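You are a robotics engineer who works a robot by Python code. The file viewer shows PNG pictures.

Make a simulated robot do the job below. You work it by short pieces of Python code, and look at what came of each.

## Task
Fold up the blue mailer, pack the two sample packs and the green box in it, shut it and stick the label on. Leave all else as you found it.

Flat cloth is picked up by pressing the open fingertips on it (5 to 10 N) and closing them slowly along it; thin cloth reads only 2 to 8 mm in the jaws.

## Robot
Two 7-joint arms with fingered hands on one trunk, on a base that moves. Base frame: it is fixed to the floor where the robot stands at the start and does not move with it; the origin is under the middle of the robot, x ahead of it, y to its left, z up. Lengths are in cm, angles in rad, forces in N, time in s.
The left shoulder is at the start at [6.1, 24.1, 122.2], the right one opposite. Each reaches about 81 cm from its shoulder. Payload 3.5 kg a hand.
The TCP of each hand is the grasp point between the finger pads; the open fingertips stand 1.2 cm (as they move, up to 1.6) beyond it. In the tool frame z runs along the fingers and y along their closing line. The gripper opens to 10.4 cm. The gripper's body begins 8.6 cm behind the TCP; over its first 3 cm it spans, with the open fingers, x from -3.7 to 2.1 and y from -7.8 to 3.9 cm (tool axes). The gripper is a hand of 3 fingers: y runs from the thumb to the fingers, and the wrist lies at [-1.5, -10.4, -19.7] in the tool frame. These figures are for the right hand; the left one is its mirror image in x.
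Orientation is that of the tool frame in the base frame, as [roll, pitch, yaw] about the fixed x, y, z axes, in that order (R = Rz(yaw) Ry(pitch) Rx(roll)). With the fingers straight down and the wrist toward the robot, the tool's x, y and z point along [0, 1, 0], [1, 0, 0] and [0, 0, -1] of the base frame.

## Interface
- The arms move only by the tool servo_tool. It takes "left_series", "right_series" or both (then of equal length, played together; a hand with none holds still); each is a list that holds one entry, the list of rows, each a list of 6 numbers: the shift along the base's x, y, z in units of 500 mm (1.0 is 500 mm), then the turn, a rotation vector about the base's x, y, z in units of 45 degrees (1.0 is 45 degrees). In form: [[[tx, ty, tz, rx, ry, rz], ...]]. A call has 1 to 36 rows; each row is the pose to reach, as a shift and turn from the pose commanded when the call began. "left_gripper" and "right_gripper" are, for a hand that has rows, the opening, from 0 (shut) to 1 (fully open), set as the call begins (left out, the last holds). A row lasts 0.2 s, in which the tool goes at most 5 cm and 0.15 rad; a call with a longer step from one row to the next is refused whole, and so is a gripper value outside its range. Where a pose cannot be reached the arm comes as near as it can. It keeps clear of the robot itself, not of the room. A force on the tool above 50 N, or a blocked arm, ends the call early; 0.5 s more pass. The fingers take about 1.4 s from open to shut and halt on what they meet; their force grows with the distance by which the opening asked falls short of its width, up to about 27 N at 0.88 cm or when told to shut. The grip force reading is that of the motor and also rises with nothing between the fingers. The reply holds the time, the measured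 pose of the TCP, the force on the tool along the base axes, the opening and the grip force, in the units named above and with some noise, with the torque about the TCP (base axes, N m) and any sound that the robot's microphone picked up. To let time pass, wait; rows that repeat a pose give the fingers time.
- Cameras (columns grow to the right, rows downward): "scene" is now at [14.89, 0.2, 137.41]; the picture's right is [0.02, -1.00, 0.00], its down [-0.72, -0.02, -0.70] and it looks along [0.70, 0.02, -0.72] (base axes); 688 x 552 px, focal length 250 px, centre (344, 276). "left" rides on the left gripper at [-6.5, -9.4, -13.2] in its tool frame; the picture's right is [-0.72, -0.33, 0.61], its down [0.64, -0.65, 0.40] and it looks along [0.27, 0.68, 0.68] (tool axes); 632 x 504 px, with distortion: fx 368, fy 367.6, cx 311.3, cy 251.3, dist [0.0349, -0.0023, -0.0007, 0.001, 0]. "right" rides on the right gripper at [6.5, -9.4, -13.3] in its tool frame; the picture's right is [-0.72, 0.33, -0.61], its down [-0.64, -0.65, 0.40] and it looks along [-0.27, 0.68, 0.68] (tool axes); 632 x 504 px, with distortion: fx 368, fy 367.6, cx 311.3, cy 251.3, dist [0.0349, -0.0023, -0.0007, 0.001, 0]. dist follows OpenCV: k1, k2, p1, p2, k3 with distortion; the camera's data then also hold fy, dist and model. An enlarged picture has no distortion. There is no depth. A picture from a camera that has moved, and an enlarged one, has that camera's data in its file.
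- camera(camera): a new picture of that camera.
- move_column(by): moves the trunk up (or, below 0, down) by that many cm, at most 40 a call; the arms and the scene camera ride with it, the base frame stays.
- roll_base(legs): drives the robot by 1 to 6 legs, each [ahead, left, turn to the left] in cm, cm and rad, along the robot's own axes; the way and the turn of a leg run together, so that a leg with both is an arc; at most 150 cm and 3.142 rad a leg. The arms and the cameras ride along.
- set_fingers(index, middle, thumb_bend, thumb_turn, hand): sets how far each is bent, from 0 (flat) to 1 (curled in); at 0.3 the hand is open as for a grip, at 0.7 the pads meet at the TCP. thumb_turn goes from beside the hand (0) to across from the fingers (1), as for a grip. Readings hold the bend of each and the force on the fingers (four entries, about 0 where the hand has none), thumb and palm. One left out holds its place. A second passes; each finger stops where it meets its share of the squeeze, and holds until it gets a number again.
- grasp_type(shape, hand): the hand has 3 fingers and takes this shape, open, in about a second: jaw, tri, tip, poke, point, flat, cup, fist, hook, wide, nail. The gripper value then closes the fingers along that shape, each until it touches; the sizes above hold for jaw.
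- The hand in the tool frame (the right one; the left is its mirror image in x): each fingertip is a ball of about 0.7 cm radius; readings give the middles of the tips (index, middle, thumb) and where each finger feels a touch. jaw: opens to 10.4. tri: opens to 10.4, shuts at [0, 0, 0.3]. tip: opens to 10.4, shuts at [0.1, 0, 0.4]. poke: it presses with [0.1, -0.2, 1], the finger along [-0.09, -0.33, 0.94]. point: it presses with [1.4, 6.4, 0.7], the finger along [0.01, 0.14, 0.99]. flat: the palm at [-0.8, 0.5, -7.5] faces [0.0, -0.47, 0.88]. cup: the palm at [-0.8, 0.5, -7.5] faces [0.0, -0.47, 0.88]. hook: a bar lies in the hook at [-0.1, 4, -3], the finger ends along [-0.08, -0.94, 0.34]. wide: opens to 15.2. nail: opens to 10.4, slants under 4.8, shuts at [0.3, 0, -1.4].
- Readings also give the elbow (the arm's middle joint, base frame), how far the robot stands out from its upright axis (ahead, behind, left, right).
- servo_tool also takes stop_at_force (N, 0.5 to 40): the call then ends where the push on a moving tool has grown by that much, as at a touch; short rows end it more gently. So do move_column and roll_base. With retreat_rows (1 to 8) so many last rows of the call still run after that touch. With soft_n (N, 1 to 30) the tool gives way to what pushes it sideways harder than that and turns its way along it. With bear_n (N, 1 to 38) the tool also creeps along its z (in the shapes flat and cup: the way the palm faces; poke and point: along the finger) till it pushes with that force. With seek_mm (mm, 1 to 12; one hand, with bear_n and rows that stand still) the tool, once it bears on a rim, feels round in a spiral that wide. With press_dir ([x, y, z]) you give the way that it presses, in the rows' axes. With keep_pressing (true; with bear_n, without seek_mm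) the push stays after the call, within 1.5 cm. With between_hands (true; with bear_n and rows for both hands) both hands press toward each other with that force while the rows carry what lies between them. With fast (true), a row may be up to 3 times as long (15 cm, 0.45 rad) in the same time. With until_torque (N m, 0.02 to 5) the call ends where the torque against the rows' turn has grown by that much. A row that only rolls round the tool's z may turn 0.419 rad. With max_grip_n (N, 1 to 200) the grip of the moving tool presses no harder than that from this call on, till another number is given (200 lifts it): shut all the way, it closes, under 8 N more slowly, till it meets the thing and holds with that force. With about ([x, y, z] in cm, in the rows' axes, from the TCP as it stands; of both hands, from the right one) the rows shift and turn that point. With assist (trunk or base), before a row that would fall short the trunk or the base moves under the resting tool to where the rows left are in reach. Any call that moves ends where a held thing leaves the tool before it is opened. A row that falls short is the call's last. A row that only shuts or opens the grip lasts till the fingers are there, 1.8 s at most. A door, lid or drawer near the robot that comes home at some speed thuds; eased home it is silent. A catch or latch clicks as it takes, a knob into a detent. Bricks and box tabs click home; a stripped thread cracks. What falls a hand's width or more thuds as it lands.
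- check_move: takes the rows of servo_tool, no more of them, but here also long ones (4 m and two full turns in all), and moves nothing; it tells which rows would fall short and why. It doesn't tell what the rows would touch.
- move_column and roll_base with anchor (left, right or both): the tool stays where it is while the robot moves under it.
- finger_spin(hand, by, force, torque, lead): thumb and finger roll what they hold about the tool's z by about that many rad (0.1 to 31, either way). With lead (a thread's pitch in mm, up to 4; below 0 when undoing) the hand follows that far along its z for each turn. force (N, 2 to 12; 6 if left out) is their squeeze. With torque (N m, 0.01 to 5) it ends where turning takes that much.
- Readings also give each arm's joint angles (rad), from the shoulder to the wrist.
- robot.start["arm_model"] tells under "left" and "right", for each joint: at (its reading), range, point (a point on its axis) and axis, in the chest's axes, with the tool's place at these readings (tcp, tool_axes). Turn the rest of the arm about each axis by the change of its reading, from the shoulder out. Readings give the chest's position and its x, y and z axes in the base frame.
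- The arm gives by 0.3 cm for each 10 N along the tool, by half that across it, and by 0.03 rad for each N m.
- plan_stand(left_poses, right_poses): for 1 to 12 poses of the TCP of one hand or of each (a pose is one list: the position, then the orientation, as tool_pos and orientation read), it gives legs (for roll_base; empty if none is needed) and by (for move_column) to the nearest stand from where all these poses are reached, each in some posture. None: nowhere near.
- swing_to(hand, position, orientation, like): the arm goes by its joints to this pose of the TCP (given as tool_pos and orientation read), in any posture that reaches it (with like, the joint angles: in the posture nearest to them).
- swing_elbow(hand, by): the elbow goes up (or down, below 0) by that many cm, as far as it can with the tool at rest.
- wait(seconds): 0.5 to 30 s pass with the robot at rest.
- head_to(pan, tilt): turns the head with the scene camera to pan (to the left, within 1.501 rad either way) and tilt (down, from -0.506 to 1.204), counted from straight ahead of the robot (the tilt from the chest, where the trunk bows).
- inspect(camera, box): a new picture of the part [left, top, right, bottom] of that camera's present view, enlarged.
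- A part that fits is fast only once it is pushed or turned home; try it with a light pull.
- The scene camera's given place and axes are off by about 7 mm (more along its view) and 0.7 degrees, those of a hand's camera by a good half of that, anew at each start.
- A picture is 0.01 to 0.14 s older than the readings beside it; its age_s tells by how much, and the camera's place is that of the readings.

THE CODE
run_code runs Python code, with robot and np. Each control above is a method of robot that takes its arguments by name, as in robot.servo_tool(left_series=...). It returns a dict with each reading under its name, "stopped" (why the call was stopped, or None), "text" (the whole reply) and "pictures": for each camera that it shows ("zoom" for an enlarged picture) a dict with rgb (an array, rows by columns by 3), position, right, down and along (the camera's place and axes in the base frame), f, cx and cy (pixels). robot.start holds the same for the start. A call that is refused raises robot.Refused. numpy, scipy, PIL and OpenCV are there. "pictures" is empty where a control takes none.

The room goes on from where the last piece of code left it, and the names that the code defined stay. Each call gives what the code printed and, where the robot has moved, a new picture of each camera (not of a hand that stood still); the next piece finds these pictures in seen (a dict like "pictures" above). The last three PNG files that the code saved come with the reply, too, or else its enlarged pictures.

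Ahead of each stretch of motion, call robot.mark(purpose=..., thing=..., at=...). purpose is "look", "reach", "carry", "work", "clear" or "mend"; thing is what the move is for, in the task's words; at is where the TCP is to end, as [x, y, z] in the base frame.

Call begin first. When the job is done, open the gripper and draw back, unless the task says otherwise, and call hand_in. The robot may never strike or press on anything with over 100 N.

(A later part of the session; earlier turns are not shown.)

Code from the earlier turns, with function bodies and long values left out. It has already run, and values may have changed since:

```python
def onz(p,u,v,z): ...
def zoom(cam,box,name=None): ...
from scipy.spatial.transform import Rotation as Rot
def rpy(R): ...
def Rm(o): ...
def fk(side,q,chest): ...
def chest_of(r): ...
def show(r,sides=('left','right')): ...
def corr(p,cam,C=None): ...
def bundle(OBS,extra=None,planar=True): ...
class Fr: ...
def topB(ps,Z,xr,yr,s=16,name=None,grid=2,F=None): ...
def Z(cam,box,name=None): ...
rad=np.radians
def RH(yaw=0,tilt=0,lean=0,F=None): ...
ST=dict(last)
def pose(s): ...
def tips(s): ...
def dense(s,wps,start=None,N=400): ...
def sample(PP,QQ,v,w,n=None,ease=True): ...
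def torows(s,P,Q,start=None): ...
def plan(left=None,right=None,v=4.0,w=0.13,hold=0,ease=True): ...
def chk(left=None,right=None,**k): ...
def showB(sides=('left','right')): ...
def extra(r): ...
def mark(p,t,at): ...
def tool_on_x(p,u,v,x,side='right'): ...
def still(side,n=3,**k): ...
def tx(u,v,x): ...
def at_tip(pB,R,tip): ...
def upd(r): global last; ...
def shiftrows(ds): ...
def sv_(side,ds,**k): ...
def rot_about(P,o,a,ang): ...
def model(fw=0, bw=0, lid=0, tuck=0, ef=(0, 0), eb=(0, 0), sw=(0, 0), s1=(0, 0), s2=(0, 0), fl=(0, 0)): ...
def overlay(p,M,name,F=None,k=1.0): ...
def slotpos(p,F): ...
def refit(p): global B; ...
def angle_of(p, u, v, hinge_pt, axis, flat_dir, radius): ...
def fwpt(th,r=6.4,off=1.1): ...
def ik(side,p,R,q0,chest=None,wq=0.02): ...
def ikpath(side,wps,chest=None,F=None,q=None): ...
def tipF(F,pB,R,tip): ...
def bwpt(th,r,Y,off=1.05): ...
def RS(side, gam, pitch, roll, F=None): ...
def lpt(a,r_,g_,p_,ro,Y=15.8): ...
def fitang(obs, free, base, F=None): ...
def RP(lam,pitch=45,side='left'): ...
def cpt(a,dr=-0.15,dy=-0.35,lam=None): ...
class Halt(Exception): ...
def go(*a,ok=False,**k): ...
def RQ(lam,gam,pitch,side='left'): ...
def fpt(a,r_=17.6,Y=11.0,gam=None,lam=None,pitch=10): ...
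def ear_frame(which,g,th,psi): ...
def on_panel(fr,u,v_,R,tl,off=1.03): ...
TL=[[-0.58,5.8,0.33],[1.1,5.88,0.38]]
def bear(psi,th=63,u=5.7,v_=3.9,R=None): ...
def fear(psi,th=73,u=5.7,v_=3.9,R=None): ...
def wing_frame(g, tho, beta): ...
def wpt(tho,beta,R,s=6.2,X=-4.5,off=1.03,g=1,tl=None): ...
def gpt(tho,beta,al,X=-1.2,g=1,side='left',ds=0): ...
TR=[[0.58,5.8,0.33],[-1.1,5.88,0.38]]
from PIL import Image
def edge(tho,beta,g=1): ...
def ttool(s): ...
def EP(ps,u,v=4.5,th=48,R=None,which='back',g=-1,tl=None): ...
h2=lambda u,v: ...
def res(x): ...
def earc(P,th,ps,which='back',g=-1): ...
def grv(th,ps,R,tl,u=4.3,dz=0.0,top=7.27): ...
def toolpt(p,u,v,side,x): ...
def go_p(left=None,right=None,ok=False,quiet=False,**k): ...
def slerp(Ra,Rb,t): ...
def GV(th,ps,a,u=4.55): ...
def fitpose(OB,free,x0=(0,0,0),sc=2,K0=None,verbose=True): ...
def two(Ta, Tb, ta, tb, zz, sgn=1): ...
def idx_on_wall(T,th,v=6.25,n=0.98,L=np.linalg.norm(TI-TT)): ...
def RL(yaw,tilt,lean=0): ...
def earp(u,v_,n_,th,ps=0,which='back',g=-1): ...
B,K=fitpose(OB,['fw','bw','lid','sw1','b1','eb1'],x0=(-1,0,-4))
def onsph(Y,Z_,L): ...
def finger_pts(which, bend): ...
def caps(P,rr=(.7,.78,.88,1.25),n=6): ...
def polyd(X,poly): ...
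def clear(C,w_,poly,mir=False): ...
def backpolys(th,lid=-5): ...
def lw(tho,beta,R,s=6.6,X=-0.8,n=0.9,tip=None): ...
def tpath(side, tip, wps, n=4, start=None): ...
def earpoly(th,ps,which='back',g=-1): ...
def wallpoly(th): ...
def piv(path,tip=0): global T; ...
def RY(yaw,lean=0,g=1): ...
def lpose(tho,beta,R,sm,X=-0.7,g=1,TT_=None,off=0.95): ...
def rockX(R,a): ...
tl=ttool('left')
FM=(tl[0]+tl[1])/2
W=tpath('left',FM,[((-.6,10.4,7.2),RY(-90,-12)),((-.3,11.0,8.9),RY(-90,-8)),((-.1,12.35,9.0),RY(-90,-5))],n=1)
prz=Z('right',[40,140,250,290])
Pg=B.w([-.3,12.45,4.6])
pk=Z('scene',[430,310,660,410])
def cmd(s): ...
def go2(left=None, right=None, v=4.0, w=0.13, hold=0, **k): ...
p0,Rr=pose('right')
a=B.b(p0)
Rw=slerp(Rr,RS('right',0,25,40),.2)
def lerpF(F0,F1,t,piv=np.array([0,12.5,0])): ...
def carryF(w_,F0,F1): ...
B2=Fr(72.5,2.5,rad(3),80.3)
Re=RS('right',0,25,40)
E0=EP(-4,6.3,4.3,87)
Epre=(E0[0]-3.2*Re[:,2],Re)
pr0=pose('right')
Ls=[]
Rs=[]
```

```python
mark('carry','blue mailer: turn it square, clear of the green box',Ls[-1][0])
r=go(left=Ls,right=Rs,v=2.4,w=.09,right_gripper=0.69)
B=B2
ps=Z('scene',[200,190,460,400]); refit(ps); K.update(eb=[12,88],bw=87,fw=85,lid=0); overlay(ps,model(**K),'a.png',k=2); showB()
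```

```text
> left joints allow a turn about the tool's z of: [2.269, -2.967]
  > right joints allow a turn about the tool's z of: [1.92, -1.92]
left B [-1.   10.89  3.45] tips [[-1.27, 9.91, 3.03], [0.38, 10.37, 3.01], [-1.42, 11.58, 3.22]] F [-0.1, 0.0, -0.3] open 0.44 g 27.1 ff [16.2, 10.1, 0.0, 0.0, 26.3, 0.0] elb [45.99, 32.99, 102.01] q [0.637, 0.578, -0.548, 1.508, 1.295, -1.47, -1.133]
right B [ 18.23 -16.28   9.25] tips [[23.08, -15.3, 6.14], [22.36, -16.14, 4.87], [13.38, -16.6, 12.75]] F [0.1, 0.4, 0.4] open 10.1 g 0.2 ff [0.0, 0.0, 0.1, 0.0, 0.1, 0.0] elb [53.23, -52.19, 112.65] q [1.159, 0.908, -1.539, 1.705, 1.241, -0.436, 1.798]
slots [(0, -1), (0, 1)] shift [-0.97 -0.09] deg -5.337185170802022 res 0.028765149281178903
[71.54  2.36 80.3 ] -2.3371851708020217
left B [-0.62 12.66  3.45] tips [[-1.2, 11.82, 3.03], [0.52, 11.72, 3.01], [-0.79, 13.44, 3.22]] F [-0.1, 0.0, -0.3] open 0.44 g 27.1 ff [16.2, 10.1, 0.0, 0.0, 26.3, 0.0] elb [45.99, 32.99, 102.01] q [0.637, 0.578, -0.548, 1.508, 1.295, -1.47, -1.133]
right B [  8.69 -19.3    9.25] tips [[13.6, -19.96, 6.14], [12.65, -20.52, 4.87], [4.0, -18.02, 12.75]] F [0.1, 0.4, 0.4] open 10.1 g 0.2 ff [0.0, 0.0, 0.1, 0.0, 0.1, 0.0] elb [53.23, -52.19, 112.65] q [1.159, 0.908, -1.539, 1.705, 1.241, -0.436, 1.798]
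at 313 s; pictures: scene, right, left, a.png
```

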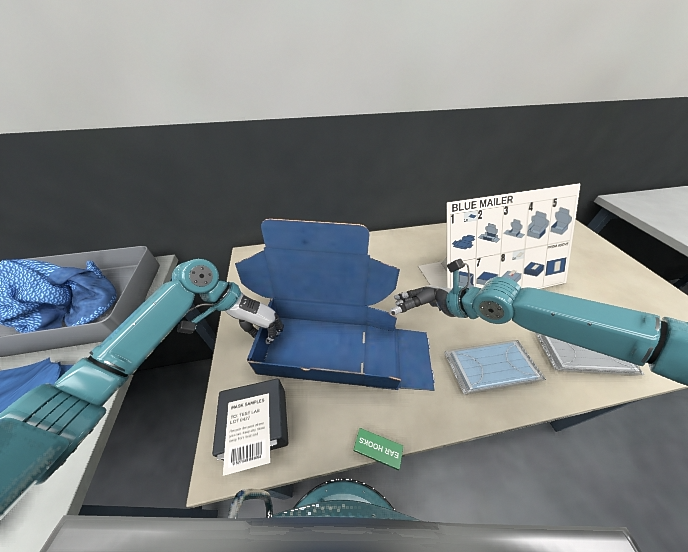

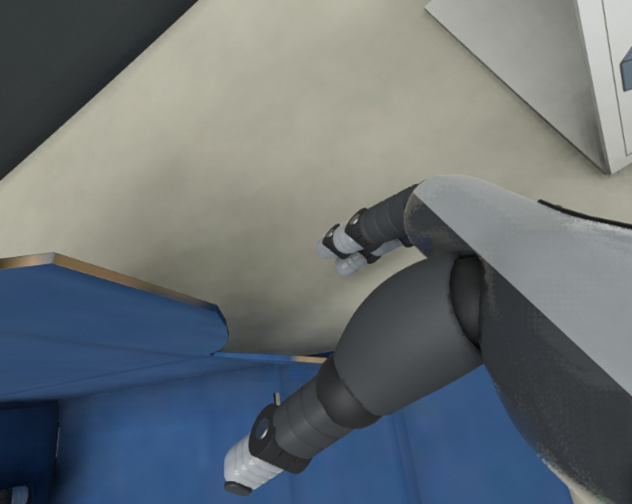

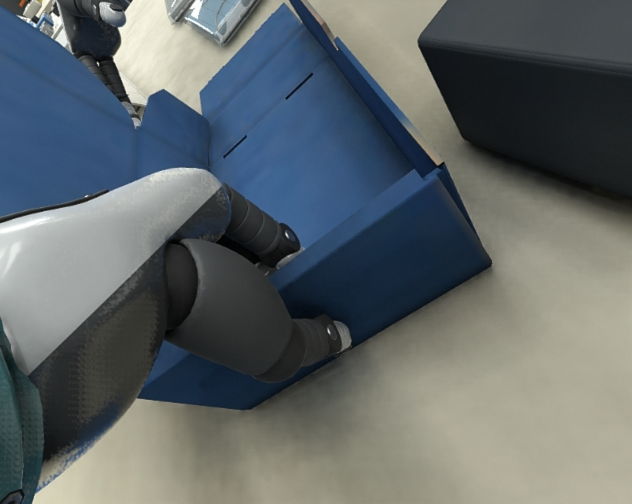

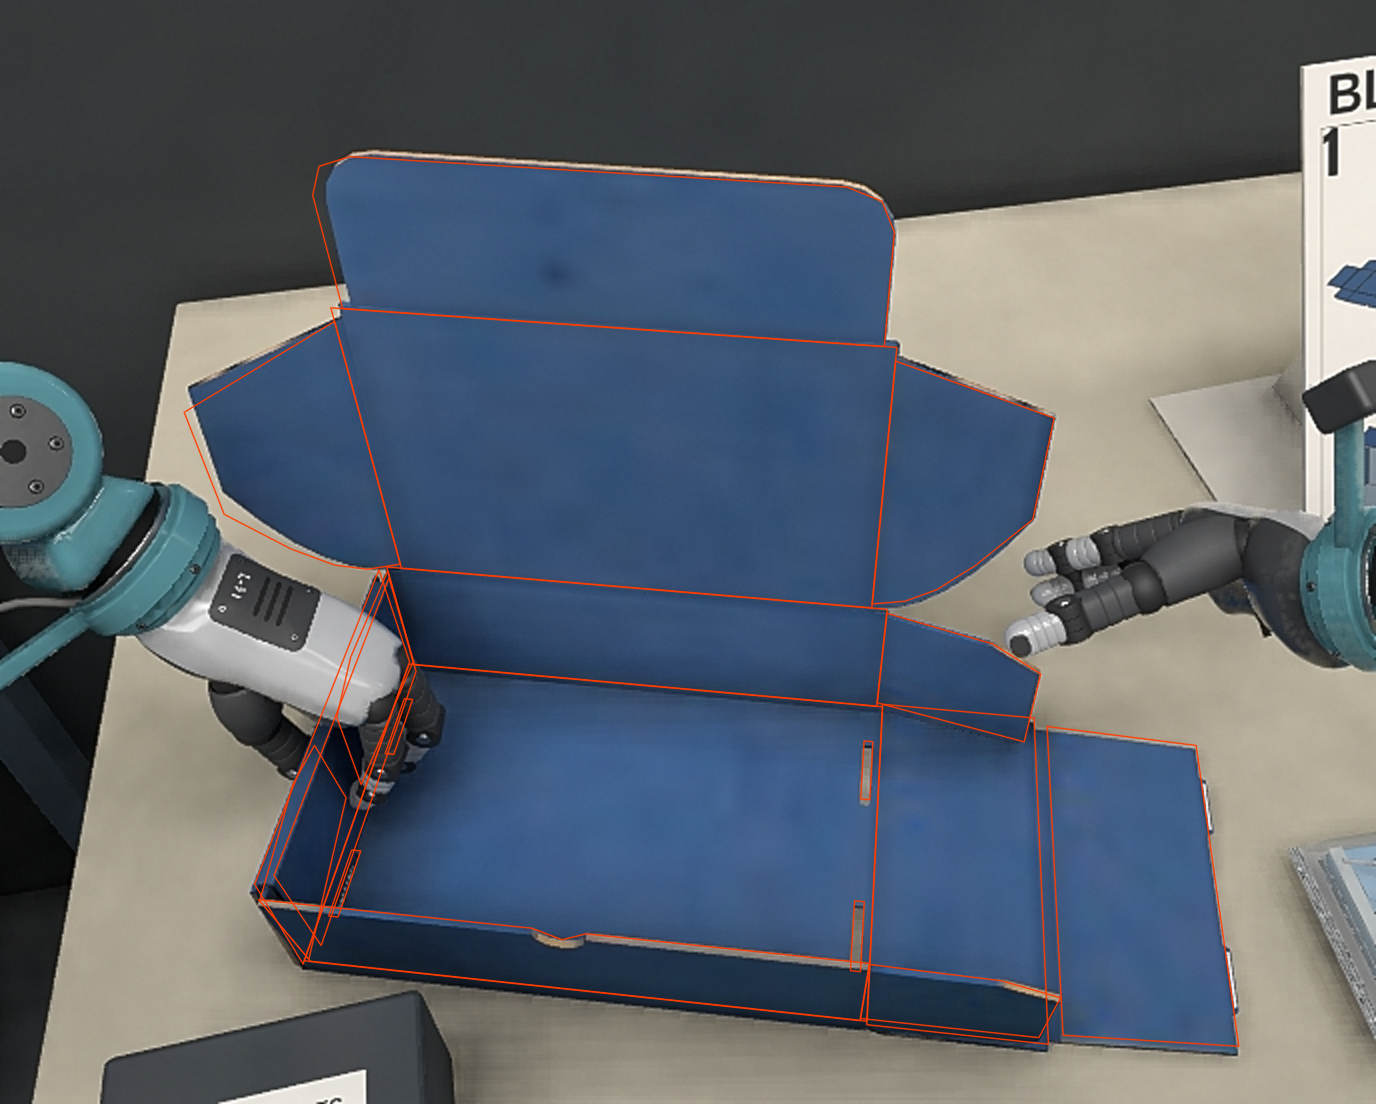

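```python
mark('work','blue mailer: hold it down',pose('left')[0])
r=still('left',4,bear_n=18,press_dir=[0,0,-1],keep_pressing=True)
Re=RS('right',0,25,40); TRc=ttool('right')[:2]
E=[EP(a,u,4.3,87,tl=TRc) for a,u in((5,6.2),(25,6.1),(50,6),(75,6),(100,6),(125,6),(140,6),(153,6))]
mark('work','blue mailer: fold the right back ear in',E[-1][0])
r=go(right=E,v=1.8,stop_at_force=6,ok=True); print(ST['right_touch'])
ps=Z('scene',[200,190,460,400]); refit(ps); K.update(eb=[153,88]); overlay(ps,model(**K),'a.png',k=2); showB(['left'])
```

```text
> left joints allow a turn about the tool's z of: [2.269, -2.793]
left B [-0.64 12.64  3.18] tips [[-1.31, 11.8, 2.82], [0.45, 11.85, 2.79], [-0.73, 13.63, 3.02]] F [-5.7, 2.1, 19.0] open 0.52 g 27.0 ff [17.0, 10.3, 0.0, 0.0, 29.4, 0.0] elb [45.95, 33.09, 101.79] q [0.637, 0.574, -0.548, 1.494, 1.293, -1.461, -1.145]
  > right joints allow a turn about the tool's z of: [2.443, -6.283]
right B [ 0.13 -6.45  8.18] tips [[5.29, -7.85, 4.89], [3.95, -8.05, 3.8], [-4.41, -4.71, 11.67]] F [-0.4, -0.9, 0.2] open 10.43 g 0.1 ff [0.6, 0.1, 0.1, 0.0, 0.0, 0.0] elb [52.42, -45.32, 103.98] q [0.824, 0.618, -1.318, 1.951, 0.407, -0.857, 2.489]
[[1.02, 6.92, 0.45], None, None]
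slots seen {}
left B [-0.62 12.65  3.16] tips [[-1.29, 11.8, 2.8], [0.47, 11.85, 2.77], [-0.71, 13.63, 3.0]] F [-3.7, 0.1, 18.2] open 0.52 g 27.1 ff [17.5, 10.7, 0.0, 0.0, 28.8, 0.0] elb [45.95, 33.09, 101.79] q [0.635, 0.574, -0.548, 1.492, 1.293, -1.459, -1.147]
at 323 s; pictures: scene, right, a.png
```

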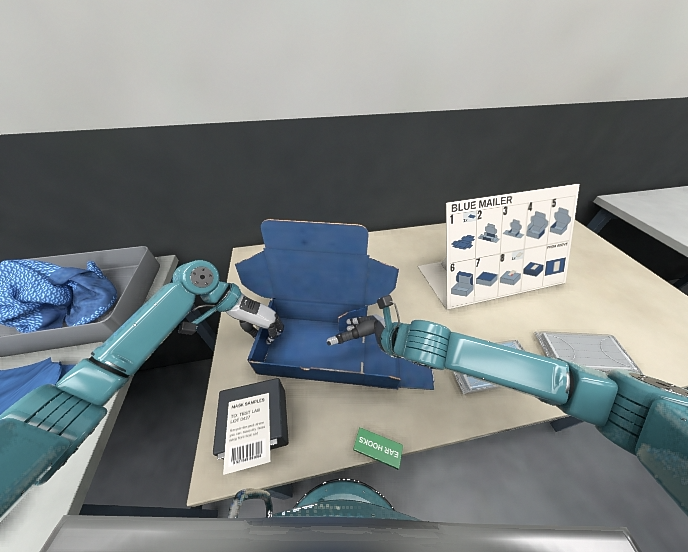

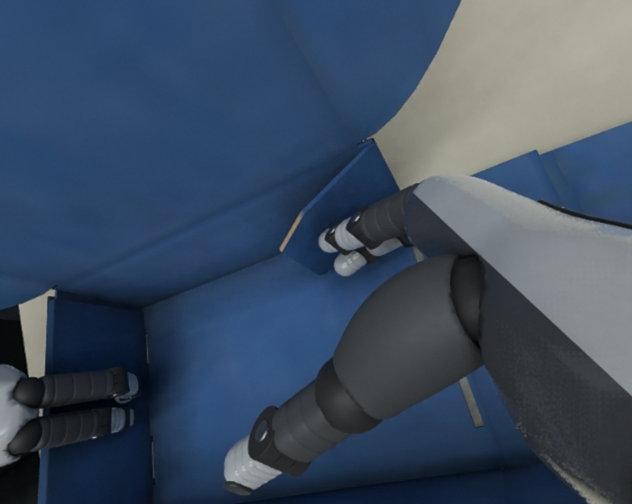

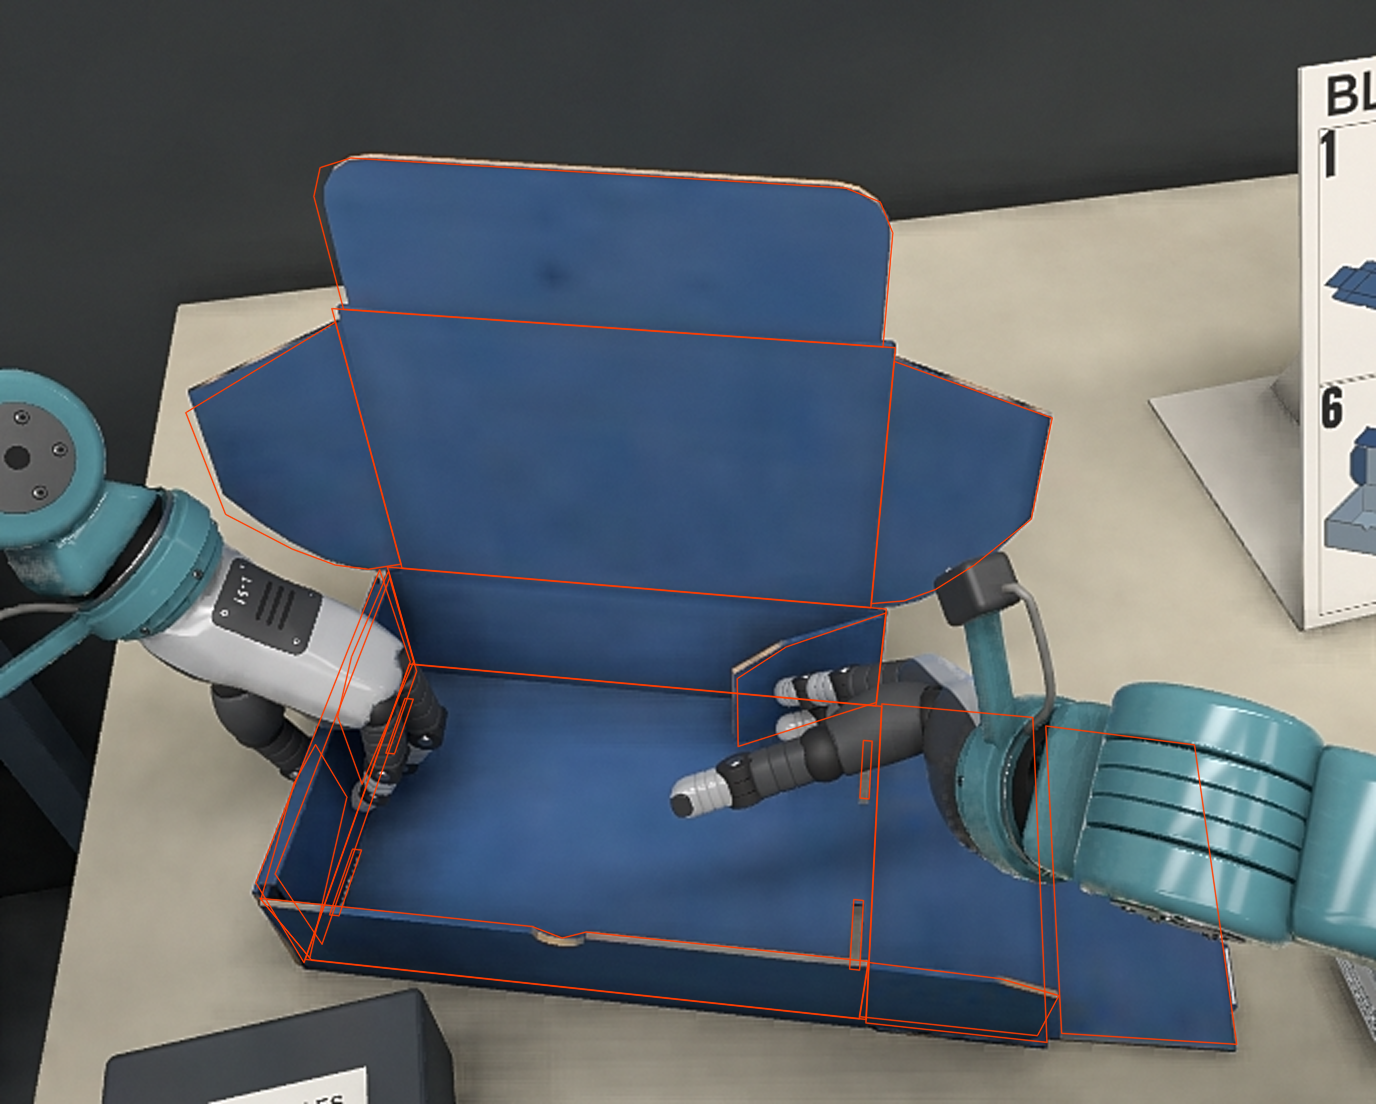

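```python
ps=Z('scene',[200,150,480,400],'s.png')
pr=corr(robot.camera(camera='right')['pictures']['right'],'right'); Image.fromarray(pr['rgb']).save('r.png')
pl=corr(robot.camera(camera='left')['pictures']['left'],'left'); Image.fromarray(pl['rgb']).save('l.png')
showB(); print(TRc,TR,TL)
```

```text
left B [-0.62 12.65  3.16] tips [[-1.29, 11.8, 2.8], [0.47, 11.85, 2.77], [-0.71, 13.63, 3.0]] F [-3.7, 0.1, 18.2] open 0.52 g 27.1 ff [17.5, 10.7, 0.0, 0.0, 28.8, 0.0] elb [45.95, 33.09, 101.79] q [0.635, 0.574, -0.548, 1.492, 1.293, -1.459, -1.147]
right B [ 0.13 -6.45  8.18] tips [[5.29, -7.85, 4.89], [3.95, -8.05, 3.8], [-4.41, -4.71, 11.67]] F [-0.4, -0.9, 0.2] open 10.43 g 0.1 ff [0.6, 0.1, 0.1, 0.0, 0.0, 0.0] elb [52.42, -45.32, 103.98] q [0.824, 0.618, -1.318, 1.951, 0.407, -0.857, 2.489]
[[ 0.58  5.81  0.3 ]
 [-1.1   5.91  0.42]] [[0.58, 5.8, 0.33], [-1.1, 5.88, 0.38]] [[-0.58, 5.8, 0.33], [1.1, 5.88, 0.38]]
at 323 s; pictures: s.png, r.png, l.png
```

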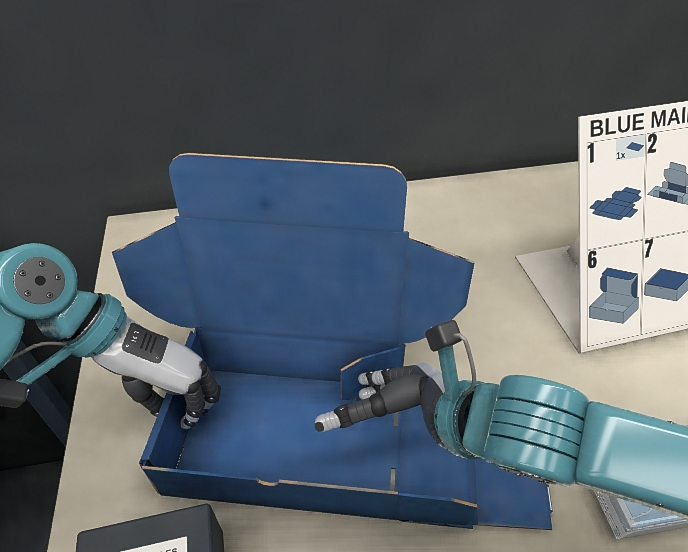

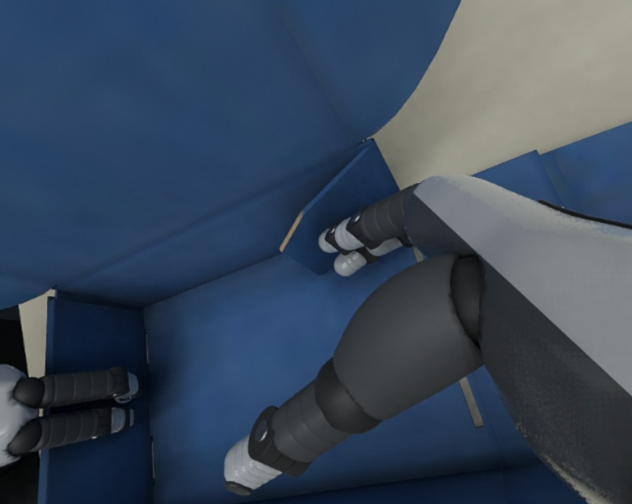

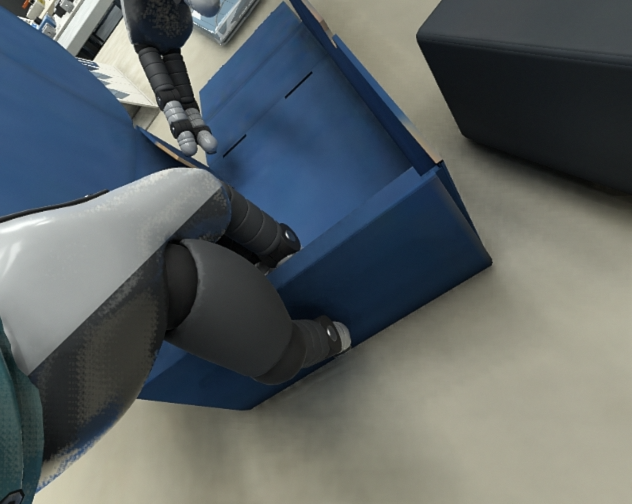

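```python
TH=np.array([[0,-4.55,0.3]])
Rf=RS('right',0,32,-35)
def EPf(ps,u=6,v=4.3,off=1.03): return on_panel(ear_frame('front',-1,85,ps),u,v,Rf,TH,off)
back=[EP(a,6,4.3,87,tl=TRc) for a in (140,120,100,82)]
mid1=at_tip(np.array([-8.5,-17.5,11.0]),slerp(Re,Rf,0.35),TH[0])
mid2=at_tip(np.array([-11.3,-19.0,8.5]),slerp(Re,Rf,0.8),TH[0])
pre=EPf(0,6,4.3,2.2)
W1=back+[mid1,mid2,pre]
W2=[EPf(a) for a in (0,15,30,45,60,75,90,105,120,135,145,153)]
TT=np.array([[.6,4.5,.4],[-1.1,4.5,.4],[0,-4.55,.3]])
for w_ in W1+W2:
    print(B.b(w_[0]+TT@w_[1].T).round(1).tolist(),'wrist',B.b(w_[0]+w_[1]@[-1.5,-10.4,-19.7]).round(0),'cam',B.b(w_[0]+w_[1]@[6.5,-9.4,-13.3]).round(0))
ikpath('right',W1+W2[::3]+[W2[-1]])
chk(right=W1)
```

```text
[[2.8, -8.1, 5.9], [1.7, -8.7, 4.7], [-4.5, -5.9, 10.8]] wrist [-10. -23.  22.] cam [ -4. -15.  24.]
[[1.9, -10.0, 6.0], [0.8, -10.5, 4.8], [-5.4, -7.8, 10.9]] wrist [-11. -25.  22.] cam [ -5. -17.  24.]
[[1.7, -12.0, 6.0], [0.6, -12.5, 4.8], [-5.6, -9.8, 10.9]] wrist [-11. -27.  22.] cam [ -5. -19.  24.]
[[2.1, -13.7, 6.0], [1.0, -14.3, 4.8], [-5.2, -11.6, 10.9]] wrist [-11. -29.  22.] cam [ -5. -20.  24.]
[[0.4, -18.0, 9.5], [0.0, -18.7, 8.0], [-8.5, -17.5, 11.0]] wrist [-14. -35.  20.] cam [-11. -26.  24.]
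[[-3.0, -17.0, 11.5], [-2.4, -17.8, 10.2], [-11.3, -19.0, 8.5]] wrist [-16. -38.  16.] cam [-18. -28.  19.]
[[-3.6, -15.3, 8.9], [-2.6, -16.0, 7.7], [-10.7, -18.4, 4.1]] wrist [-15. -38.  11.] cam [-18. -29.  13.]
[[-2.4, -15.3, 9.0], [-1.5, -16.0, 7.8], [-9.5, -18.4, 4.2]] wrist [-13. -38.  11.] cam [-17. -29.  14.]
[[-0.8, -15.4, 9.1], [0.1, -16.1, 7.9], [-7.9, -18.5, 4.3]] wrist [-12. -38.  11.] cam [-16. -29.  14.]
[[0.7, -15.0, 9.2], [1.7, -15.8, 8.1], [-6.4, -18.1, 4.5]] wrist [-10. -38.  11.] cam [-14. -28.  14.]
[[2.1, -14.3, 9.4], [3.1, -15.0, 8.2], [-5.0, -17.4, 4.6]] wrist [ -9. -37.  11.] cam [-13. -28.  14.]
[[3.3, -13.2, 9.5], [4.2, -13.9, 8.3], [-3.8, -16.3, 4.7]] wrist [ -8. -36.  11.] cam [-12. -26.  14.]
[[4.1, -11.9, 9.5], [5.1, -12.6, 8.4], [-3.0, -14.9, 4.8]] wrist [ -7. -34.  11.] cam [-11. -25.  14.]
[[4.6, -10.3, 9.6], [5.5, -11.1, 8.4], [-2.5, -13.4, 4.8]] wrist [ -6. -33.  12.] cam [-10. -24.  14.]
[[4.6, -8.7, 9.6], [5.6, -9.5, 8.4], [-2.4, -11.8, 4.8]] wrist [ -6. -31.  12.] cam [-10. -22.  14.]
[[4.3, -7.2, 9.5], [5.3, -7.9, 8.4], [-2.8, -10.3, 4.8]] wrist [ -7. -30.  11.] cam [-10. -20.  14.]
[[3.5, -5.8, 9.5], [4.5, -6.5, 8.3], [-3.5, -8.9, 4.7]] wrist [ -7. -28.  11.] cam [-11. -19.  14.]
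[[2.9, -5.0, 9.4], [3.8, -5.7, 8.2], [-4.2, -8.1, 4.7]] wrist [ -8. -27.  11.] cam [-12. -18.  14.]
[[2.2, -4.4, 9.4], [3.2, -5.2, 8.2], [-4.8, -7.5, 4.6]] wrist [ -9. -27.  11.] cam [-13. -18.  14.]
tcp [-1.  -7.4  8.3] err 0.0 0 q [ 0.8   0.66 -1.32  2.    0.38 -0.85  2.5 ] elb [-18. -50.  24.] wr [-10. -23.  22.] d 36
tcp [-1.9 -9.3  8.4] err 0.0 0 q [ 0.78  0.73 -1.31  2.06  0.38 -0.84  2.51] elb [-19. -51.  24.] wr [-11. -25.  22.] d 35
tcp [ -2.1 -11.3   8.4] err 0.0 0 q [ 0.77  0.8  -1.31  2.09  0.39 -0.8   2.5 ] elb [-20. -53.  25.] wr [-11. -27.  22.] d 34
tcp [ -1.8 -13.1   8.3] err 0.0 0 q [ 0.77  0.85 -1.31  2.09  0.42 -0.75  2.48] elb [-21. -54.  26.] wr [-11. -29.  22.] d 34
tcp [ -4.1 -18.2  10.1] err 0.0 0 q [ 0.58  1.08 -1.23  2.18  0.01 -0.42  2.37] elb [-26. -59.  29.] wr [-14. -35.  20.] d 32
tcp [ -7.  -18.4  10. ] err 0.0 0 q [ 0.08  0.98 -0.75  2.08 -0.36  0.01  1.99] elb [-33. -59.  25.] wr [-16. -38.  16.] d 34
tcp [ -6.9 -17.3   6.5] err 0.0 0 q [ 0.04  0.81 -0.68  1.87 -0.46  0.29  1.76] elb [-34. -55.  21.] wr [-15. -38.  11.] d 39
tcp [ -5.8 -17.3   6.6] err 0.0 0 q [ 0.09  0.81 -0.7   1.84 -0.45  0.29  1.78] elb [-33. -55.  21.] wr [-13. -38.  11.] d 40
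tcp [ -1.2 -16.2   7. ] err 0.0 0 q [ 0.27  0.77 -0.79  1.72 -0.47  0.3   1.86] elb [-29. -54.  21.] wr [ -9. -37.  11.] d 42
tcp [  1.2 -12.3   7.2] err 0.0 0 q [ 0.41  0.68 -0.91  1.65 -0.49  0.24  1.9 ] elb [-26. -51.  20.] wr [ -6. -33.  11.] d 44
tcp [ 0.2 -7.8  7.1] err 0.0 0 q [ 0.45  0.6  -0.98  1.66 -0.52  0.13  1.9 ] elb [-25. -49.  19.] wr [ -7. -28.  11.] d 44
tcp [-1.1 -6.4  7. ] err 0.0 0 q [ 0.43  0.58 -0.99  1.68 -0.53  0.09  1.88] elb [-25. -48.  18.] wr [ -9. -27.  11.] d 43
13 rows: every row is in reach
right fingertips at the last pose, as now bent (base frame): [[68.7, -12.4, 90.1], [69.4, -13.0, 88.6], [58.9, -15.9, 83.8]]
at 323 s; pictures: scene
```

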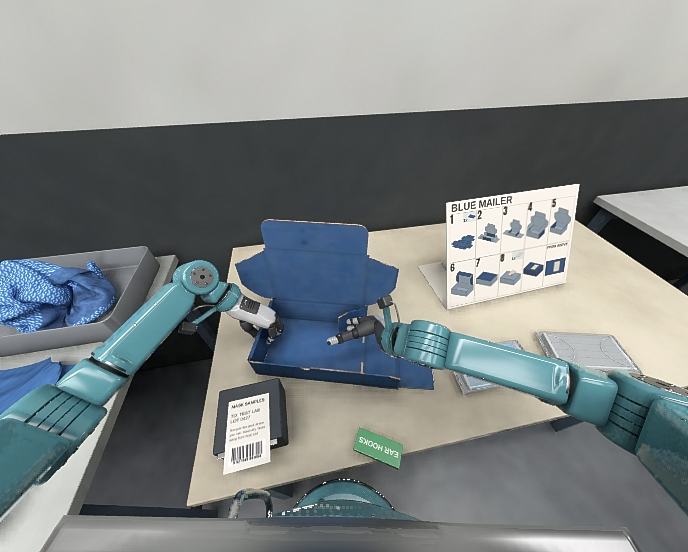

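```python
mark('reach','right front ear of the blue mailer',pre[0])
r=go(right=W1,v=3.0,right_gripper=0.5)
print(ttool('right').round(2))
ps=Z('scene',[220,210,500,430],'s.png')
```

```text
> right joints allow a turn about the tool's z of: [2.793, -5.061]
right B [ -6.96 -17.09   6.45] tips [[-3.65, -15.08, 8.81], [-2.65, -15.87, 7.6], [-10.66, -18.27, 4.02]] F [0.0, 0.1, -0.1] open 7.52 g 0.1 ff [0.1, 0.0, 0.0, 0.1, 0.0, 0.0] elb [33.5, -49.79, 99.39] q [-0.047, 0.723, -0.531, 1.878, -0.833, 0.354, 2.068]
[[ 0.61  4.47  0.44]
 [-1.15  4.46  0.42]
 [-0.07 -4.57  0.29]]
at 326 s; pictures: scene, right, s.png
```

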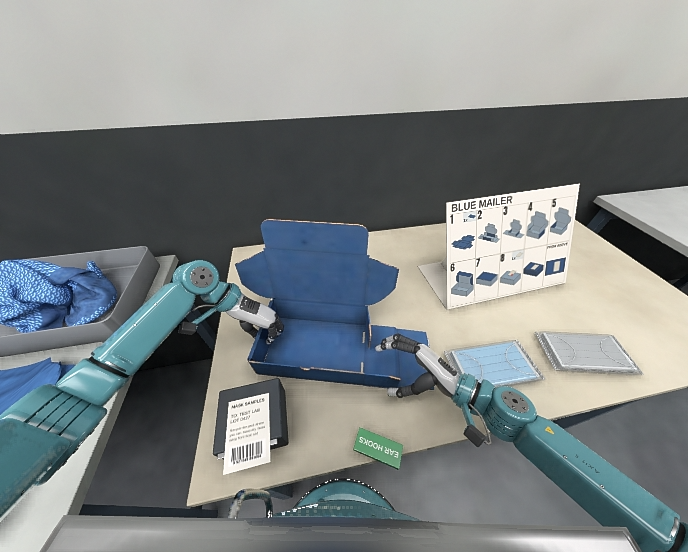

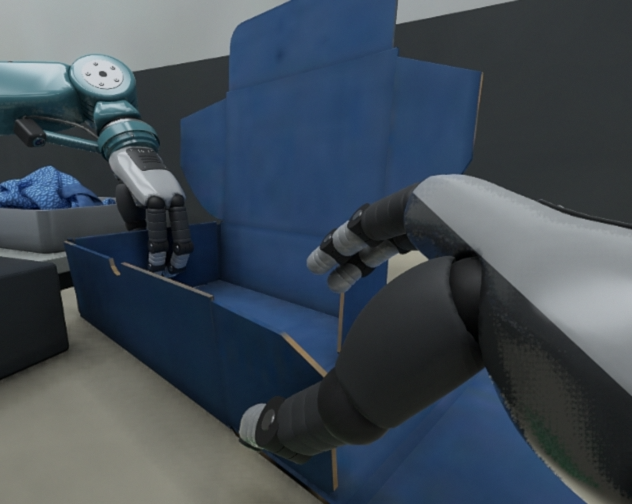

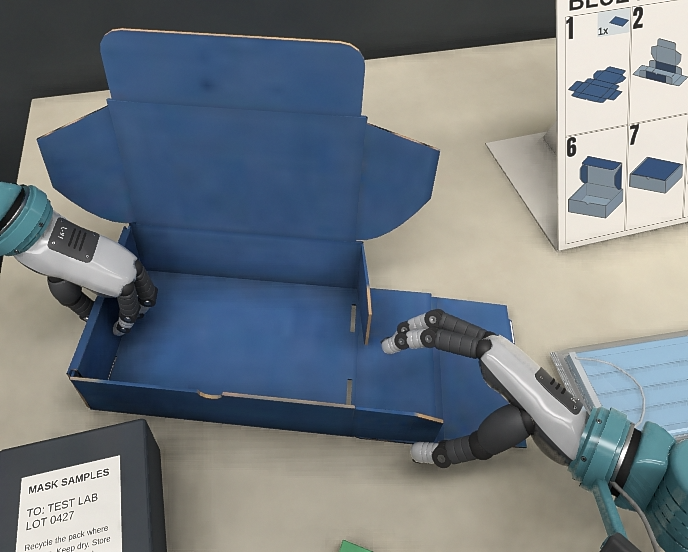

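```python
B_old=B
p=Z('scene',[200,190,460,400]); refit(p)
K['eb']=[83,88]; K['fl']=[0,22]
overlay(ps,model(**K),'s.png',k=2)
overlay(corr(seen['right'],'right'),model(**K),'r.png',k=2)
showB()
```

```text
slots seen {(0, 1): array([  3.86, -12.06])}
left B [-0.61 12.65  3.14] tips [[-1.28, 11.8, 2.78], [0.48, 11.85, 2.75], [-0.7, 13.63, 2.98]] F [-4.3, 1.4, 18.2] open 0.52 g 26.9 ff [17.5, 10.7, 0.1, 0.1, 28.7, 0.1] elb [45.95, 33.09, 101.79] q [0.635, 0.574, -0.548, 1.492, 1.295, -1.459, -1.147]
right B [ -6.96 -17.09   6.45] tips [[-3.65, -15.08, 8.81], [-2.65, -15.87, 7.6], [-10.66, -18.27, 4.02]] F [0.0, 0.1, -0.1] open 7.52 g 0.1 ff [0.1, 0.0, 0.0, 0.1, 0.0, 0.0] elb [33.5, -49.79, 99.39] q [-0.047, 0.723, -0.531, 1.878, -0.833, 0.354, 2.068]
at 326 s; pictures: s.png, r.png
```

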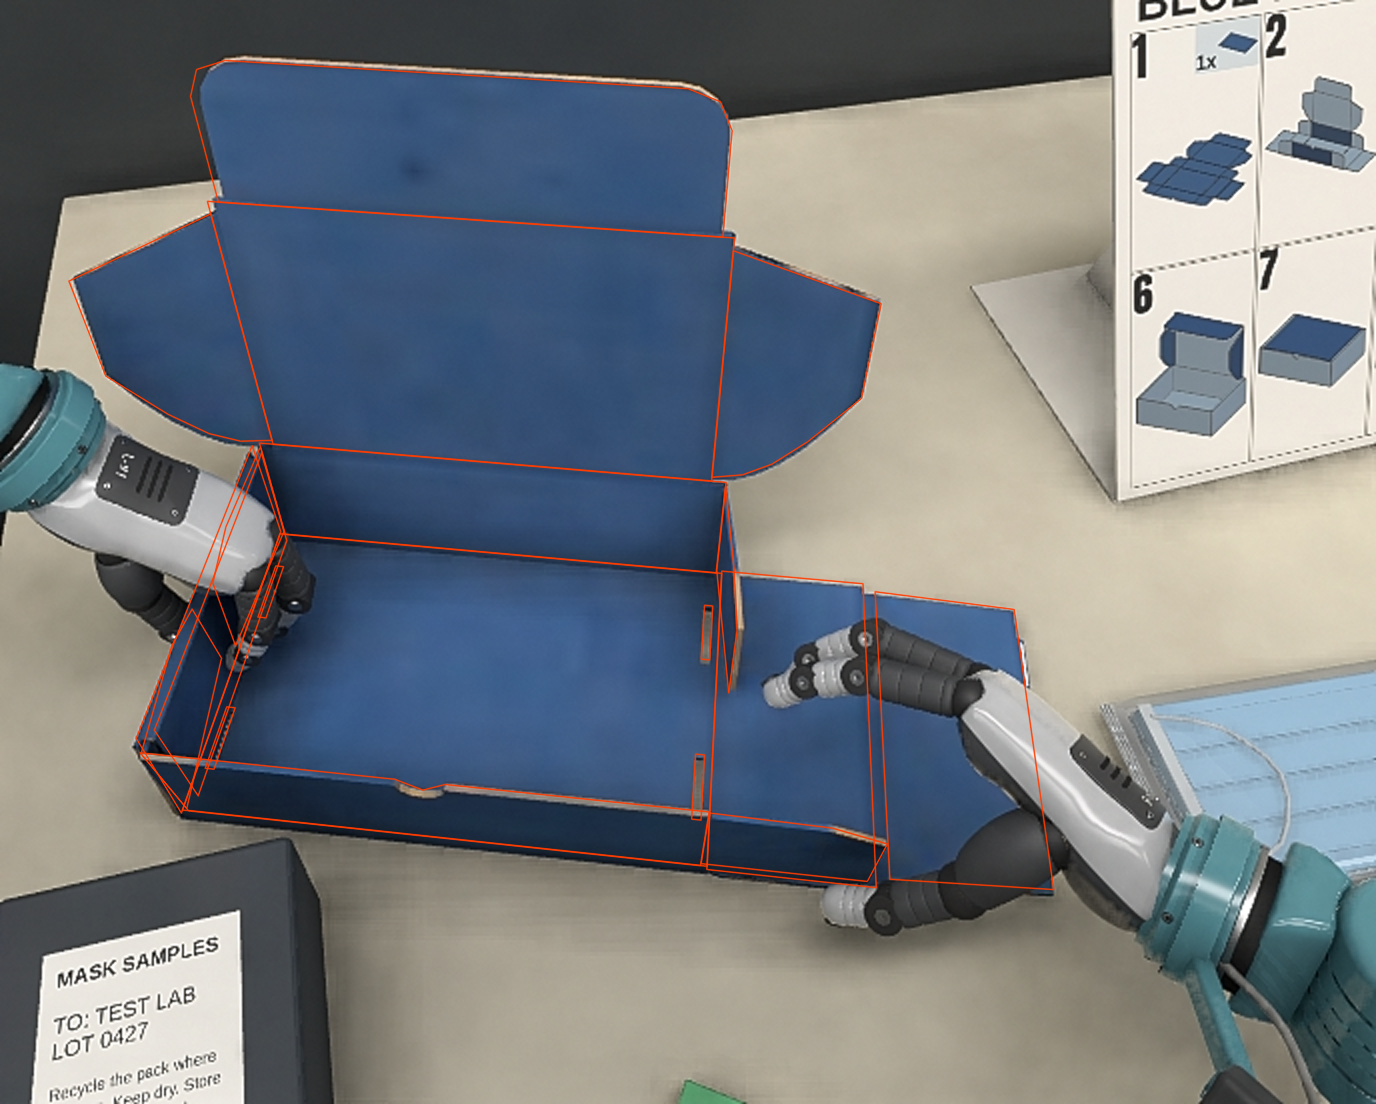

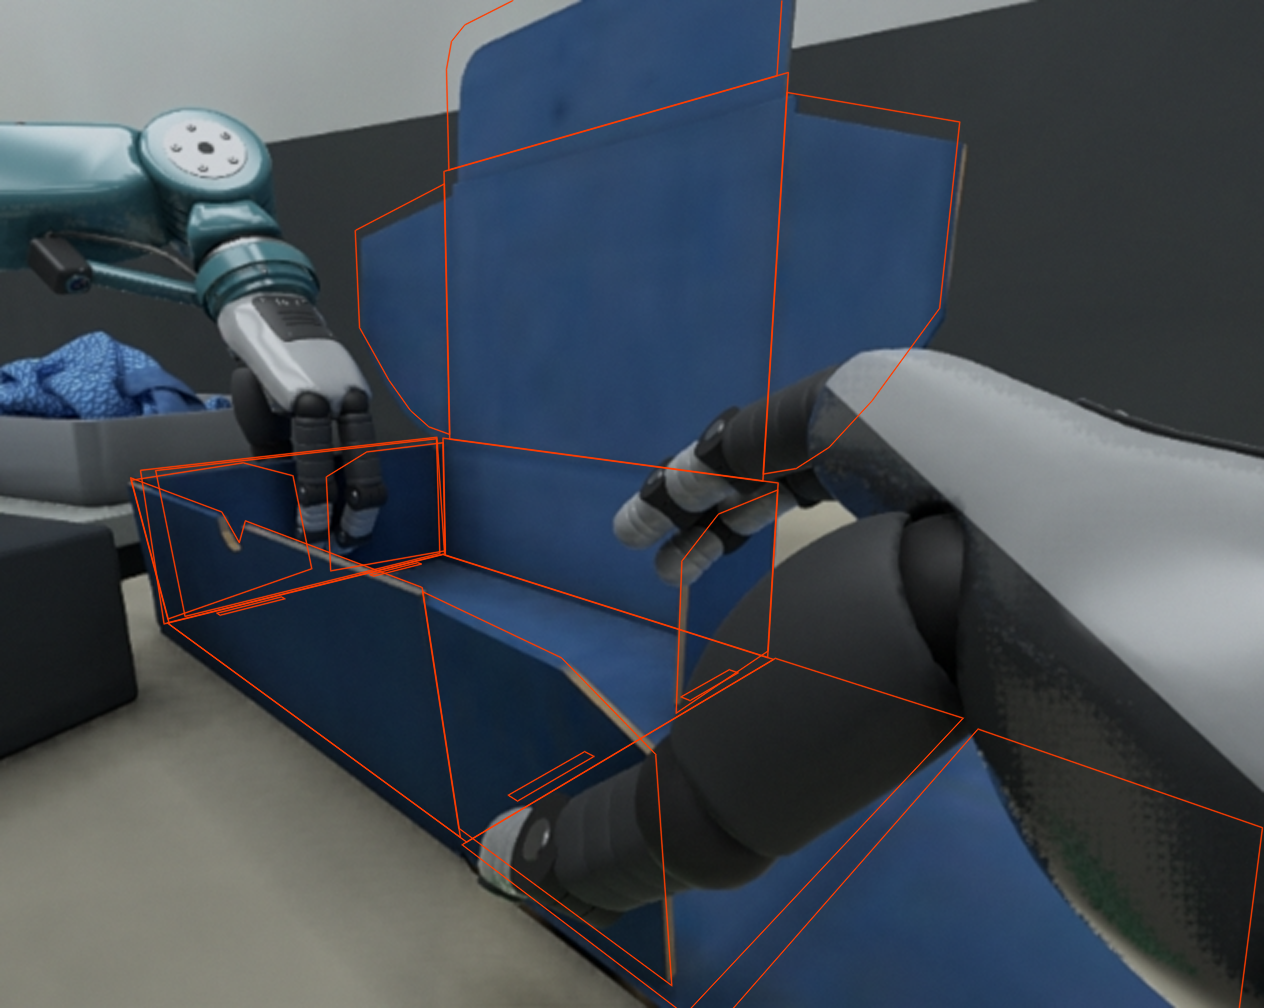

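```python
mark('work','fold the right front ear in',W2[-1][0])
r=go(right=W2,v=1.4,ok=True)
showB(['left'])
ps=Z('scene',[220,210,500,430],'s.png')
print(earc(B.b(tips('right')[2]),85,153,'front'))
```

```text
> right joints allow a turn about the tool's z of: [2.793, -5.061]
right B [-1.01 -6.28  7.04] tips [[2.31, -4.27, 9.4], [3.31, -5.05, 8.18], [-4.74, -7.46, 4.68]] F [-0.1, -0.2, -0.2] open 7.59 g 0.0 ff [0.1, 0.1, 0.1, 0.1, 0.7, 0.0] elb [43.7, -44.48, 97.96] q [0.394, 0.555, -0.941, 1.689, -0.916, 0.11, 2.238]
left B [-0.54 12.64  2.98] tips [[-1.21, 11.79, 2.62], [0.55, 11.84, 2.59], [-0.63, 13.62, 2.82]] F [-2.4, 0.7, 16.7] open 0.53 g 26.9 ff [18.3, 9.8, 0.0, 0.1, 28.5, 0.1] elb [45.95, 33.09, 101.79] q [0.635, 0.574, -0.548, 1.491, 1.293, -1.457, -1.147]
[[6.1, 4.37, 1.1]]
at 330 s; pictures: scene, right, s.png
```

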